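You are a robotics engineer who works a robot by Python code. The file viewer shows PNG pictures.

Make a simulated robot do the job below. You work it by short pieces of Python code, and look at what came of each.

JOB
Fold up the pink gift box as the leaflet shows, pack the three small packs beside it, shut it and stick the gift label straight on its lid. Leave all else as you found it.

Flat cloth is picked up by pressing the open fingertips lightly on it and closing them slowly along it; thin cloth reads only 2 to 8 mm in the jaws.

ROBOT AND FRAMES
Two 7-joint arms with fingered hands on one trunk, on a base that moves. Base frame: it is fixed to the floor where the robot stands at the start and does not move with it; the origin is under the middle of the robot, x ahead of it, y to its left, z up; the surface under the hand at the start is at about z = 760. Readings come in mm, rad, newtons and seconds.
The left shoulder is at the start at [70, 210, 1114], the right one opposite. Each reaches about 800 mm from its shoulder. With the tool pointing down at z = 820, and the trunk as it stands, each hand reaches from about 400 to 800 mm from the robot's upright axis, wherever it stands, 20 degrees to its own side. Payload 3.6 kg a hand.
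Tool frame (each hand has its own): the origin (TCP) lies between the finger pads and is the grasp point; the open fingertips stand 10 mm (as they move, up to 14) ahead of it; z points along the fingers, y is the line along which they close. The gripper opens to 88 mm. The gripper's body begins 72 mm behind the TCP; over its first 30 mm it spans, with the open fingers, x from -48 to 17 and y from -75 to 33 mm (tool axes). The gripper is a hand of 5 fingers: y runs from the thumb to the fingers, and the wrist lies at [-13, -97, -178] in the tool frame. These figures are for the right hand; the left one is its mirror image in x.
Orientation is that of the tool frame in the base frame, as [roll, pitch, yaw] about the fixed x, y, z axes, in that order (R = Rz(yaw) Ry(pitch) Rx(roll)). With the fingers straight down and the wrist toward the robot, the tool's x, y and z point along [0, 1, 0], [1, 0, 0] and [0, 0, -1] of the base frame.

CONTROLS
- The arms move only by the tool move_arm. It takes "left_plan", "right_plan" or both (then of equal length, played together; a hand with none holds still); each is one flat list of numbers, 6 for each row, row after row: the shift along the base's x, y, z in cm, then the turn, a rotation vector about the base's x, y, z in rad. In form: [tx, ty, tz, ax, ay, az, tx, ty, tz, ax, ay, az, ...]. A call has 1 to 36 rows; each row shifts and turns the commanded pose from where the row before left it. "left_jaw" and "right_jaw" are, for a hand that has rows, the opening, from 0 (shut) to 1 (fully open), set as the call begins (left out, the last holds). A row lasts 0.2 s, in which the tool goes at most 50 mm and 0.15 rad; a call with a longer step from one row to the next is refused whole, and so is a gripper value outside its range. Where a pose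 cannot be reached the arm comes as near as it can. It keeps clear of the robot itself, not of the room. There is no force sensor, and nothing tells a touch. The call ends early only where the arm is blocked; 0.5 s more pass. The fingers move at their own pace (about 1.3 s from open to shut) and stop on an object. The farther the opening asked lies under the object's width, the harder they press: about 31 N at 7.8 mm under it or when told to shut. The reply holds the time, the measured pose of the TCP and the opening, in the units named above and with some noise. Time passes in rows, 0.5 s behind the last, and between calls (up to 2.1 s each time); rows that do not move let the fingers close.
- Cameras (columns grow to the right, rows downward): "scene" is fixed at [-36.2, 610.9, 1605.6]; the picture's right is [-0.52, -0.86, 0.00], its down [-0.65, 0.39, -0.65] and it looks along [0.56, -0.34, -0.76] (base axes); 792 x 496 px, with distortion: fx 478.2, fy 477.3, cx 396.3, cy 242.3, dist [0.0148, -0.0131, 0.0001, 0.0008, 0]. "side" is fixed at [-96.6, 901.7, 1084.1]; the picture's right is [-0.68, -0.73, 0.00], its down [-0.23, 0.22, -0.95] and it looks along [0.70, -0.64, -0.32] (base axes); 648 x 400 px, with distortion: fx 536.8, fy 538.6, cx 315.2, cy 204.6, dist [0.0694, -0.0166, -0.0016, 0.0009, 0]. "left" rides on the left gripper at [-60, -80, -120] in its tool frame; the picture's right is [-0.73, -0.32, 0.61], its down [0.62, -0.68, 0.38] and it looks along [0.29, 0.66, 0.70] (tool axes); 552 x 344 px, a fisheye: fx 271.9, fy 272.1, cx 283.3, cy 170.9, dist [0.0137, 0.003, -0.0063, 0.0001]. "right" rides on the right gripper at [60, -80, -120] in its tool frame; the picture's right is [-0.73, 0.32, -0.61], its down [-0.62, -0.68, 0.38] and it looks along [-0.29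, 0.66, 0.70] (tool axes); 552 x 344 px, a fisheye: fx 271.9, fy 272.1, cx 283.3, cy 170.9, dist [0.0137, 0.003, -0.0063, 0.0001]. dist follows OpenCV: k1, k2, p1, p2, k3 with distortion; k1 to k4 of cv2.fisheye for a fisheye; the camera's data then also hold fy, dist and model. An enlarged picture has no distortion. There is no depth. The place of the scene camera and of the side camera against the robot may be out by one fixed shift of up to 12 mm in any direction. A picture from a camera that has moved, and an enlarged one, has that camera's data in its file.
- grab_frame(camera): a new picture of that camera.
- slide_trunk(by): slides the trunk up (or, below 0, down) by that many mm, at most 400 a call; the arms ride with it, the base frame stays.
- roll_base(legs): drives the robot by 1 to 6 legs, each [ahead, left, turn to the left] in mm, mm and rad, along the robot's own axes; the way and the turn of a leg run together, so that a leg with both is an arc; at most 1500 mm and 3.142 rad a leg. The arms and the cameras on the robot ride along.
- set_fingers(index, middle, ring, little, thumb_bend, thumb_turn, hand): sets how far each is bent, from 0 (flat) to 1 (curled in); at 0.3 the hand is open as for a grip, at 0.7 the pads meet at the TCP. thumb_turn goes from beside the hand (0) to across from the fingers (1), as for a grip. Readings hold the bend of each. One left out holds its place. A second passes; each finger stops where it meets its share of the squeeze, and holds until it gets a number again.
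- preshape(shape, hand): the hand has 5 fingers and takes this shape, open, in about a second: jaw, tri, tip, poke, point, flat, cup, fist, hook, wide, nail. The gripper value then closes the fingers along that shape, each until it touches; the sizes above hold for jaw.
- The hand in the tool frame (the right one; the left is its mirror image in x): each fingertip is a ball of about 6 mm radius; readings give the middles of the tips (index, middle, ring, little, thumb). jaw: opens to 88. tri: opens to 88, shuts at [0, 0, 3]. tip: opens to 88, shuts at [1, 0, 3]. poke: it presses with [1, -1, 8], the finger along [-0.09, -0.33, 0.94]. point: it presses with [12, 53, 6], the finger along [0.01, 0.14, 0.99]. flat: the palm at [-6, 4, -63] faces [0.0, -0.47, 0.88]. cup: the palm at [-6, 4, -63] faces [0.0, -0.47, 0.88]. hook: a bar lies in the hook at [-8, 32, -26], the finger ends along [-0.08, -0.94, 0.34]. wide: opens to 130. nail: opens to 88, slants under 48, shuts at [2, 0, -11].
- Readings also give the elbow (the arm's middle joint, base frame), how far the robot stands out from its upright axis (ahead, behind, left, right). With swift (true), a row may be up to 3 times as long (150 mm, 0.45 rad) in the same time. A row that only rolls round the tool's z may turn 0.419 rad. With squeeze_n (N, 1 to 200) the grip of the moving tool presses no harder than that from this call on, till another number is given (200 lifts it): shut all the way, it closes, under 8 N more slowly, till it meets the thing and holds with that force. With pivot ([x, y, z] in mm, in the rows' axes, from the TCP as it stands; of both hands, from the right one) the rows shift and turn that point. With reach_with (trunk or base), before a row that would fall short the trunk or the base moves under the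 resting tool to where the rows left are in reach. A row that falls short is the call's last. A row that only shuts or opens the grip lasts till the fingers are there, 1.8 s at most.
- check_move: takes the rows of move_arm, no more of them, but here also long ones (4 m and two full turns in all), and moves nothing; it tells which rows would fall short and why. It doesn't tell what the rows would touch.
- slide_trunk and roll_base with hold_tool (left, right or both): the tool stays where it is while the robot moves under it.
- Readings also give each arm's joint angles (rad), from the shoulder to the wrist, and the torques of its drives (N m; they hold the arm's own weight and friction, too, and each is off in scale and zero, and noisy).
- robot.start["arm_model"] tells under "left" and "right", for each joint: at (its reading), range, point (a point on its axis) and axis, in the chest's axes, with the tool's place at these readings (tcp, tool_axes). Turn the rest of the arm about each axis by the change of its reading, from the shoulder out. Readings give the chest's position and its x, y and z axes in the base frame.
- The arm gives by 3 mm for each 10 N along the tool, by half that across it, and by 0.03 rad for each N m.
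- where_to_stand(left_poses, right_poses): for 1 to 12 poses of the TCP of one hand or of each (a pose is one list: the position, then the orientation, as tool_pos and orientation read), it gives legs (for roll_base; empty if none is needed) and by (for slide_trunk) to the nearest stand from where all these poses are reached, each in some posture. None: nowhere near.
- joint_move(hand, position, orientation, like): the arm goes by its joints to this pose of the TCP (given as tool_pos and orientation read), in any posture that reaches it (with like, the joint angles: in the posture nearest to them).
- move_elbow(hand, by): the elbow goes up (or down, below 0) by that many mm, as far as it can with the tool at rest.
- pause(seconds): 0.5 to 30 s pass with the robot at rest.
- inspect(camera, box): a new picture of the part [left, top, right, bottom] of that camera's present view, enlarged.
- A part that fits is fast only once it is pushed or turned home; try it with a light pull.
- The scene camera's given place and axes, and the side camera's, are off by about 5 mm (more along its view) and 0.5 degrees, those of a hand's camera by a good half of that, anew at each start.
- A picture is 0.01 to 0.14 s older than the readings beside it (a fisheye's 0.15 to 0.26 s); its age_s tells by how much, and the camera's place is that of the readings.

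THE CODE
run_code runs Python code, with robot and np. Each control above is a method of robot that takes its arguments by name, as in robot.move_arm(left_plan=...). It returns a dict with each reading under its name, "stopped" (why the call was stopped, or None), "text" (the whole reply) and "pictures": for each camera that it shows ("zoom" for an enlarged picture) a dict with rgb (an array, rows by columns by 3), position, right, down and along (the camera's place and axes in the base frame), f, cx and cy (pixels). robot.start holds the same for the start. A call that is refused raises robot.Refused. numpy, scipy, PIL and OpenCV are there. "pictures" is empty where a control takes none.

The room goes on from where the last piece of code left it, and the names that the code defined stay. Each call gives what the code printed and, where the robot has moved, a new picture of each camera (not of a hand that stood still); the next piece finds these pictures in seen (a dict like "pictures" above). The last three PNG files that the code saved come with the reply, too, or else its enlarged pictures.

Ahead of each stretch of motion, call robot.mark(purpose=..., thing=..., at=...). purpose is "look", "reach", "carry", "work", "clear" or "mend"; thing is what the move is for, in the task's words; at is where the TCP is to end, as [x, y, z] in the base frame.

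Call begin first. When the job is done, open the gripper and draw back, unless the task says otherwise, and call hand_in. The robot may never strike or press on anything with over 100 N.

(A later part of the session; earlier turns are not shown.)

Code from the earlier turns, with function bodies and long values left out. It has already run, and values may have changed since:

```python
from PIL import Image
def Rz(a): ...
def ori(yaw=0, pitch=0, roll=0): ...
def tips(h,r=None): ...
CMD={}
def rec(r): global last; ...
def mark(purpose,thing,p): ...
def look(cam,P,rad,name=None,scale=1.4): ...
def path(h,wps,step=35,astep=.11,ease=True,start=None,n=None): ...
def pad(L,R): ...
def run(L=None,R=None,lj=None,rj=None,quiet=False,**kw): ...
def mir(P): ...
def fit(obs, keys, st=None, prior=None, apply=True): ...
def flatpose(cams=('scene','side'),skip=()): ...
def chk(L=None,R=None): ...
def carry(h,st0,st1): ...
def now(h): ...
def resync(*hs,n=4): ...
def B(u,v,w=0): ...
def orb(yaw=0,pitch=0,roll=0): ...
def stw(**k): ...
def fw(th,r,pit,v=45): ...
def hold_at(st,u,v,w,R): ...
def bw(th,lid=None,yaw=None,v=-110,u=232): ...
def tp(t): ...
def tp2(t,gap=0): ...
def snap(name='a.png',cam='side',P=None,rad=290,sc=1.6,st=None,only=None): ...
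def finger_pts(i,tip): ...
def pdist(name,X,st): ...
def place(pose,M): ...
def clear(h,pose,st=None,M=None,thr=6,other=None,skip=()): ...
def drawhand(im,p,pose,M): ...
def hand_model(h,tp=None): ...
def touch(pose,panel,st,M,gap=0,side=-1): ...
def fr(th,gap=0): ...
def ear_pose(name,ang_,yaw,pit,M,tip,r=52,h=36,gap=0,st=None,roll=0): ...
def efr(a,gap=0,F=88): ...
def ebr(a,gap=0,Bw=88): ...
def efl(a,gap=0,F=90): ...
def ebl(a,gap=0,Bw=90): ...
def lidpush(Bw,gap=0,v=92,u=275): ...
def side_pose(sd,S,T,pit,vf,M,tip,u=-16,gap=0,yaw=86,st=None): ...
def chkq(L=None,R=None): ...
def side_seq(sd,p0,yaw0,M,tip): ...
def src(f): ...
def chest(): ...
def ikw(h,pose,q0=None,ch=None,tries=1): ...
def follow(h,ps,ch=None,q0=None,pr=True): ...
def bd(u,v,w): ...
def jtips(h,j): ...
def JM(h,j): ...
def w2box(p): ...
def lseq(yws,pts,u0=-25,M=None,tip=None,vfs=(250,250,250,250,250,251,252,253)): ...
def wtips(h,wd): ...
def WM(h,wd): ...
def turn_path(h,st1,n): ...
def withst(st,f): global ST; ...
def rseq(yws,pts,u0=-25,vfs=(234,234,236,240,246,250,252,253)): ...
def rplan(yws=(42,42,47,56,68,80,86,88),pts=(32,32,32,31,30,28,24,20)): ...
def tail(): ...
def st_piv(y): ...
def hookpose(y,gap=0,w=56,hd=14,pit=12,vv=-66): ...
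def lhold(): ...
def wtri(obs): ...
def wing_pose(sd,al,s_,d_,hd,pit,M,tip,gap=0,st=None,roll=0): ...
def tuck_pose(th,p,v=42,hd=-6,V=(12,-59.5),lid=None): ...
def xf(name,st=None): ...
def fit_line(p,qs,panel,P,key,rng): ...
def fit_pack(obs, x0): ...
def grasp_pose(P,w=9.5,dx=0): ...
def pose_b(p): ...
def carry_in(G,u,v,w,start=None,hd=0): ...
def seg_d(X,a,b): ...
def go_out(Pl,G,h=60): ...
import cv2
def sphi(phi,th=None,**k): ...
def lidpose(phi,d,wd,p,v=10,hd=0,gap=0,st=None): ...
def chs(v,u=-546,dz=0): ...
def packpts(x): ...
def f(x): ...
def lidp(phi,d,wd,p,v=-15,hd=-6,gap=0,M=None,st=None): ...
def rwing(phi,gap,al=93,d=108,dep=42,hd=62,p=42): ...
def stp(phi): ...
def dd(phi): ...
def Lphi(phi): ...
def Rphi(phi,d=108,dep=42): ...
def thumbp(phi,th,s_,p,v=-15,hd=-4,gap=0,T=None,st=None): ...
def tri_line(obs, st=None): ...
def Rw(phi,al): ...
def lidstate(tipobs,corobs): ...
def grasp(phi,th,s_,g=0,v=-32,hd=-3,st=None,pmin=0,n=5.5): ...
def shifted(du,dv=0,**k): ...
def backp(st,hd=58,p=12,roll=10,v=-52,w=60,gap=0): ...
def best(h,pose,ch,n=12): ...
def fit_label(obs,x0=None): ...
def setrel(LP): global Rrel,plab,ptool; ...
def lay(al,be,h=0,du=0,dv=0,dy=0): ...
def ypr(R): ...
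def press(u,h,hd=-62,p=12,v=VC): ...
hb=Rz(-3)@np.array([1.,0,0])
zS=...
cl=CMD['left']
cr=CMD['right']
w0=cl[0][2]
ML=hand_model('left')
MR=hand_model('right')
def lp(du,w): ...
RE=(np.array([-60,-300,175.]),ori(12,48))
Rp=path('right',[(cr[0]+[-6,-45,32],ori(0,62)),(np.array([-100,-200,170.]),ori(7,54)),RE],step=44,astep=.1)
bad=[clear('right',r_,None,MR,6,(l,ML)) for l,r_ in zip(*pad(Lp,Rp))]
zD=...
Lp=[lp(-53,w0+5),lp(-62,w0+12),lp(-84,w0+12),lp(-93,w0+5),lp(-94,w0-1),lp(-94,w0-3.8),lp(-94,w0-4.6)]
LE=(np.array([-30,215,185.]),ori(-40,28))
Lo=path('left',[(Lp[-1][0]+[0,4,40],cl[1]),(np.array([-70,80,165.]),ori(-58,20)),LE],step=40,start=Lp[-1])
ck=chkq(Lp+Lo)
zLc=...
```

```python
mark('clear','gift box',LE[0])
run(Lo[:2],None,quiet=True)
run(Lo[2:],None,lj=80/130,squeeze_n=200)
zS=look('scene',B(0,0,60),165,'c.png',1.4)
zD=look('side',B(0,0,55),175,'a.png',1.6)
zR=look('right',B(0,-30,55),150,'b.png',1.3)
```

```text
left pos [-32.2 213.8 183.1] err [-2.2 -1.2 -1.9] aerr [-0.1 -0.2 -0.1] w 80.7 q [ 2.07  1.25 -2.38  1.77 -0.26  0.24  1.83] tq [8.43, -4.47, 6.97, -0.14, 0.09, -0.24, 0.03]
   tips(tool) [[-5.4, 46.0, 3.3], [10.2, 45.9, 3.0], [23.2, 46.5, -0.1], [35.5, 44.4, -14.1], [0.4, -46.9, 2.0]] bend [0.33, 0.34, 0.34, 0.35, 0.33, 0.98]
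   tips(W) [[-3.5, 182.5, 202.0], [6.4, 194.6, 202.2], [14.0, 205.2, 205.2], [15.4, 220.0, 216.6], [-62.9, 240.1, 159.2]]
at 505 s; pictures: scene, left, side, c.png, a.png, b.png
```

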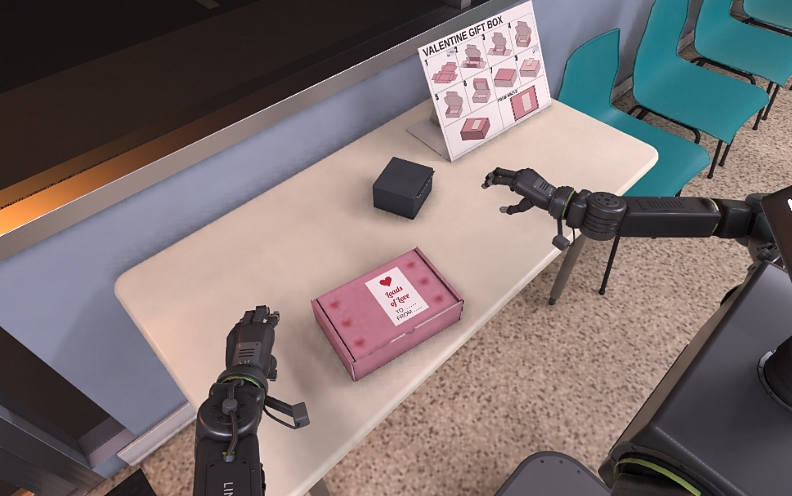

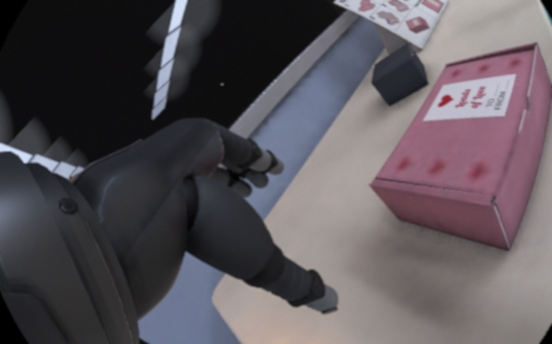

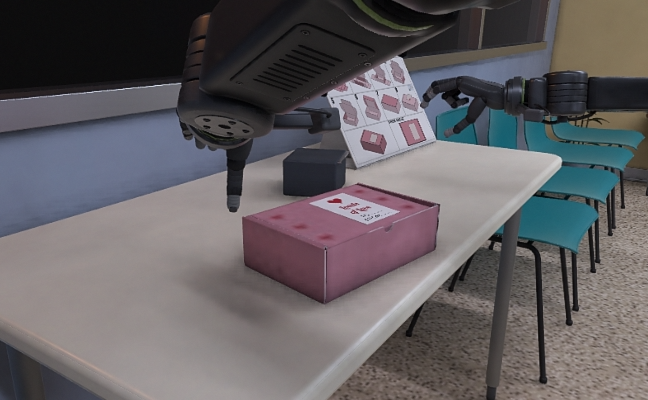

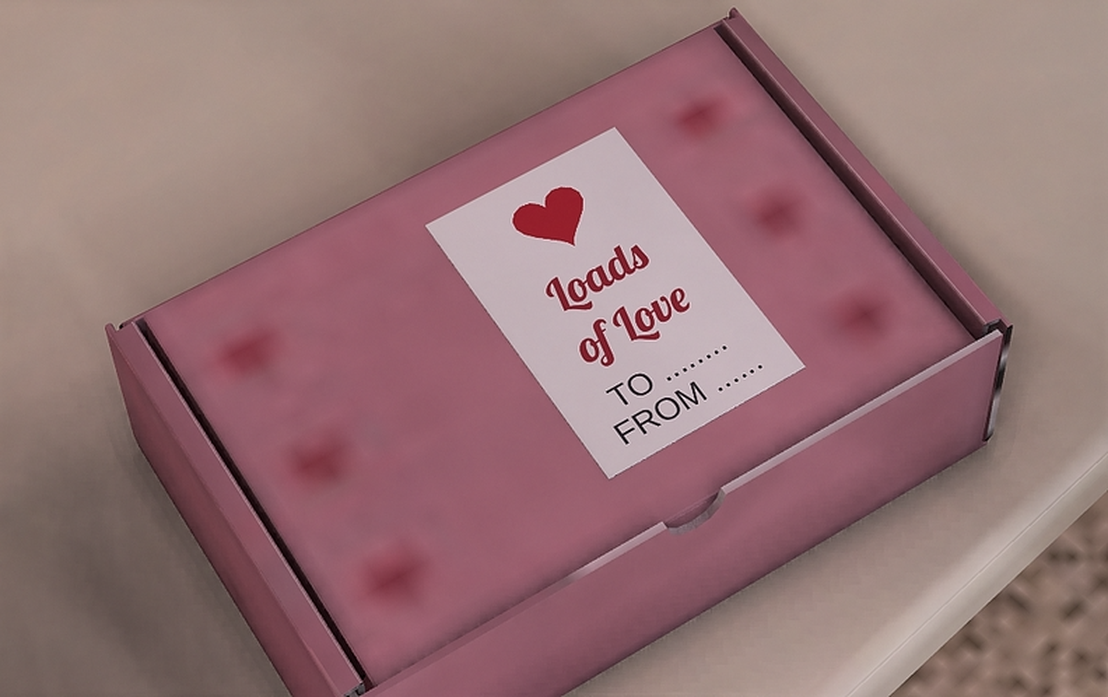

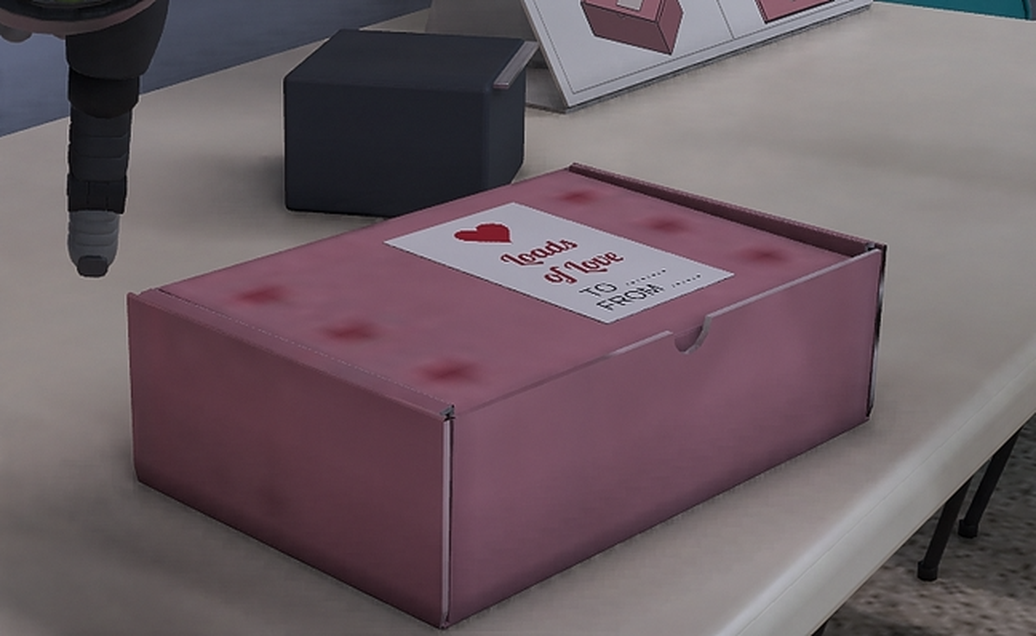

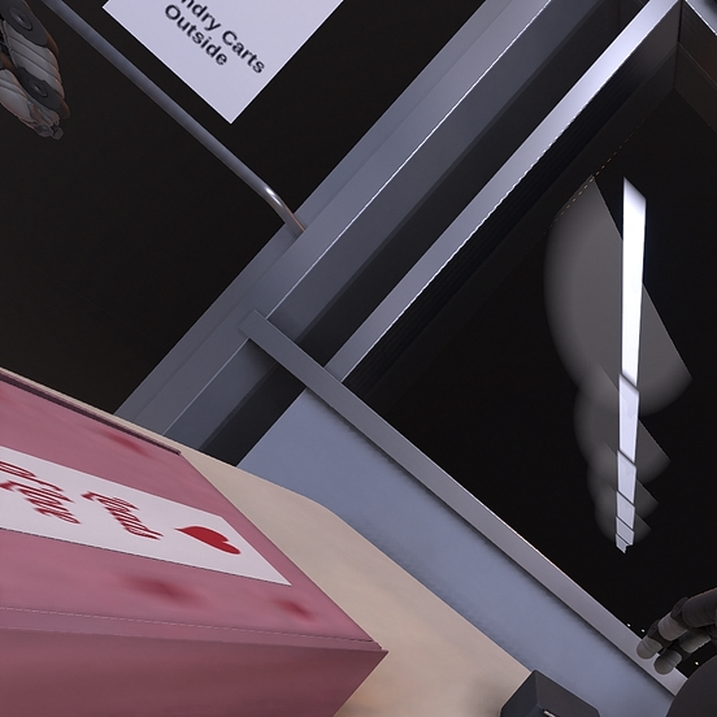

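```python
LP=fit_label([(zS,(425,225),'fl'),(zS,(615,127),'fr'),(zS,(609,479),'nl'),(zS,(806,367),'nr'),(zD,(385,241),'fl'),(zD,(515,202),'fr'),(zD,(609,323),'nl'),(zD,(734,275),'nr')],np.array([0,-19,77,0,0,0.]))
a=zD['rgb'].astype(float)
r=rec(robot.pause(seconds=5))
z2=look('side',B(0,0,55),175,None,1.6);b=z2['rgb'].astype(float)
d=cv2.GaussianBlur(abs(a-b).mean(2),(0,0),2);print('max change',d[160:,120:900].max().round(1))
s0=robot.start['pictures']['scene']['rgb'];s1=robot.grab_frame(camera='scene')['pictures']['scene']['rgb']
Image.fromarray(np.vstack([s0,s1])).resize((1188,1488),Image.LANCZOS).save('a.png')
Image.fromarray(z2['rgb']).save('b.png')
```

```text
centre [  1.4 -22.1  74.7] yaw/pitch/roll [ 0.4 -1.9 -0. ] res [0.4 0.1 0.1 0.4 0.2 0.4 0.2 0.7]
{'fl': [58.1, 16.0, 76.5], 'fr': [58.6, -59.3, 76.5], 'nl': [-55.7, 15.2, 72.8], 'nr': [-55.2, -60.1, 72.8]}
max change 15.1
at 510 s; pictures: scene, side, a.png, b.png
```

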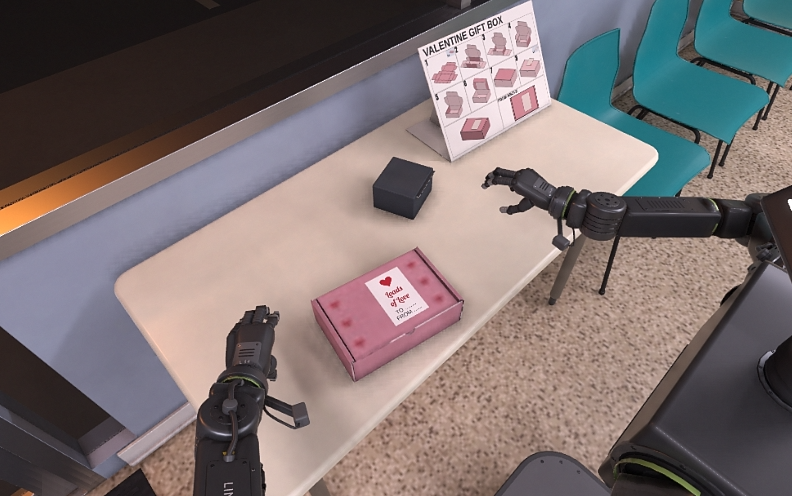

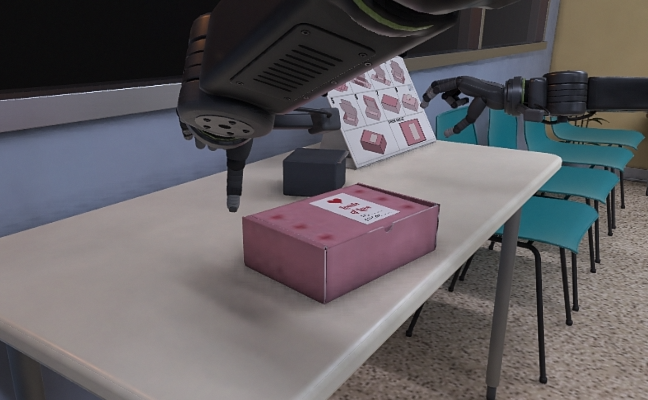

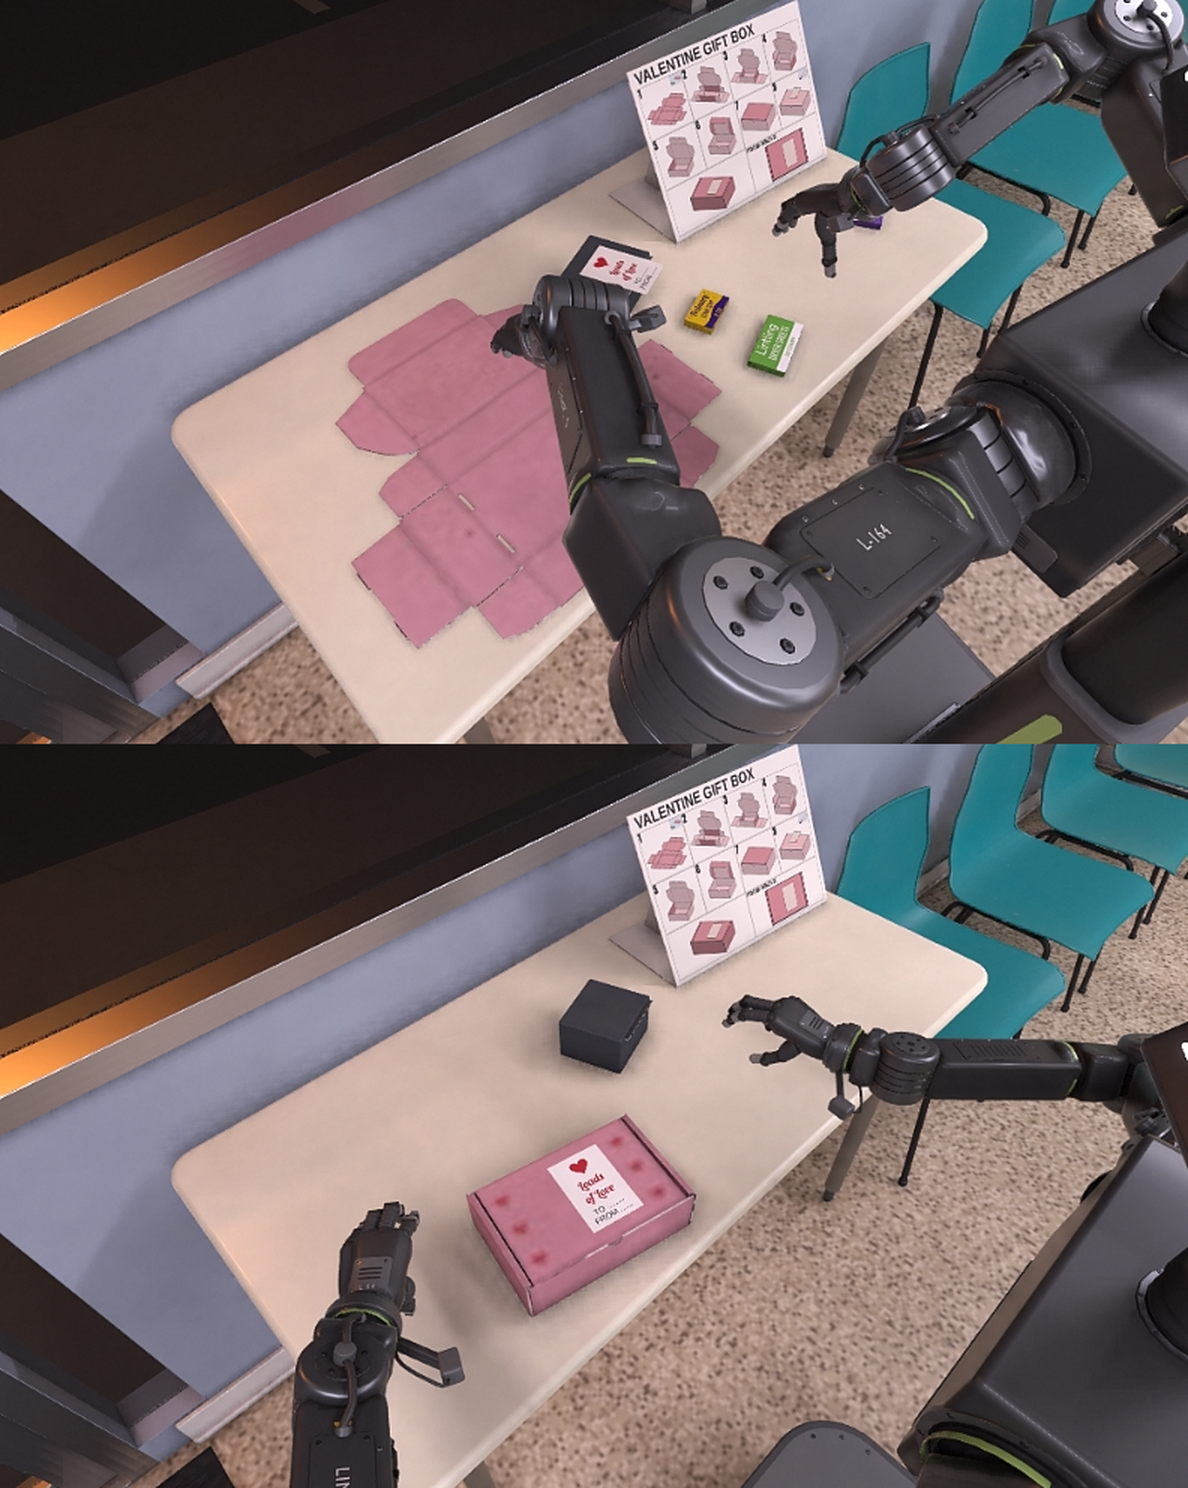

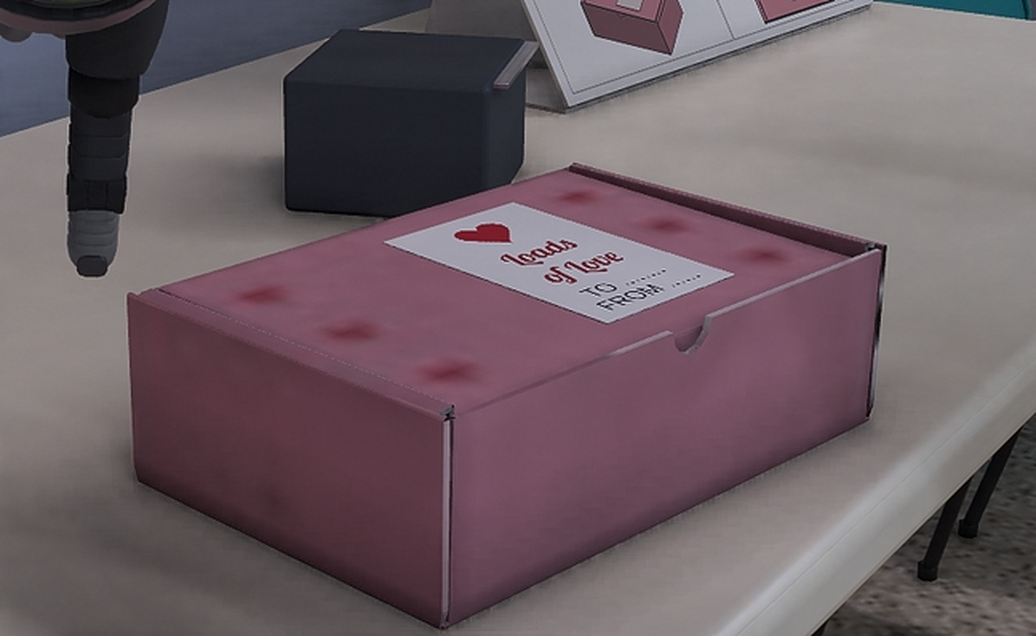

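Request:
hand_in()

```text
Handed in.
```

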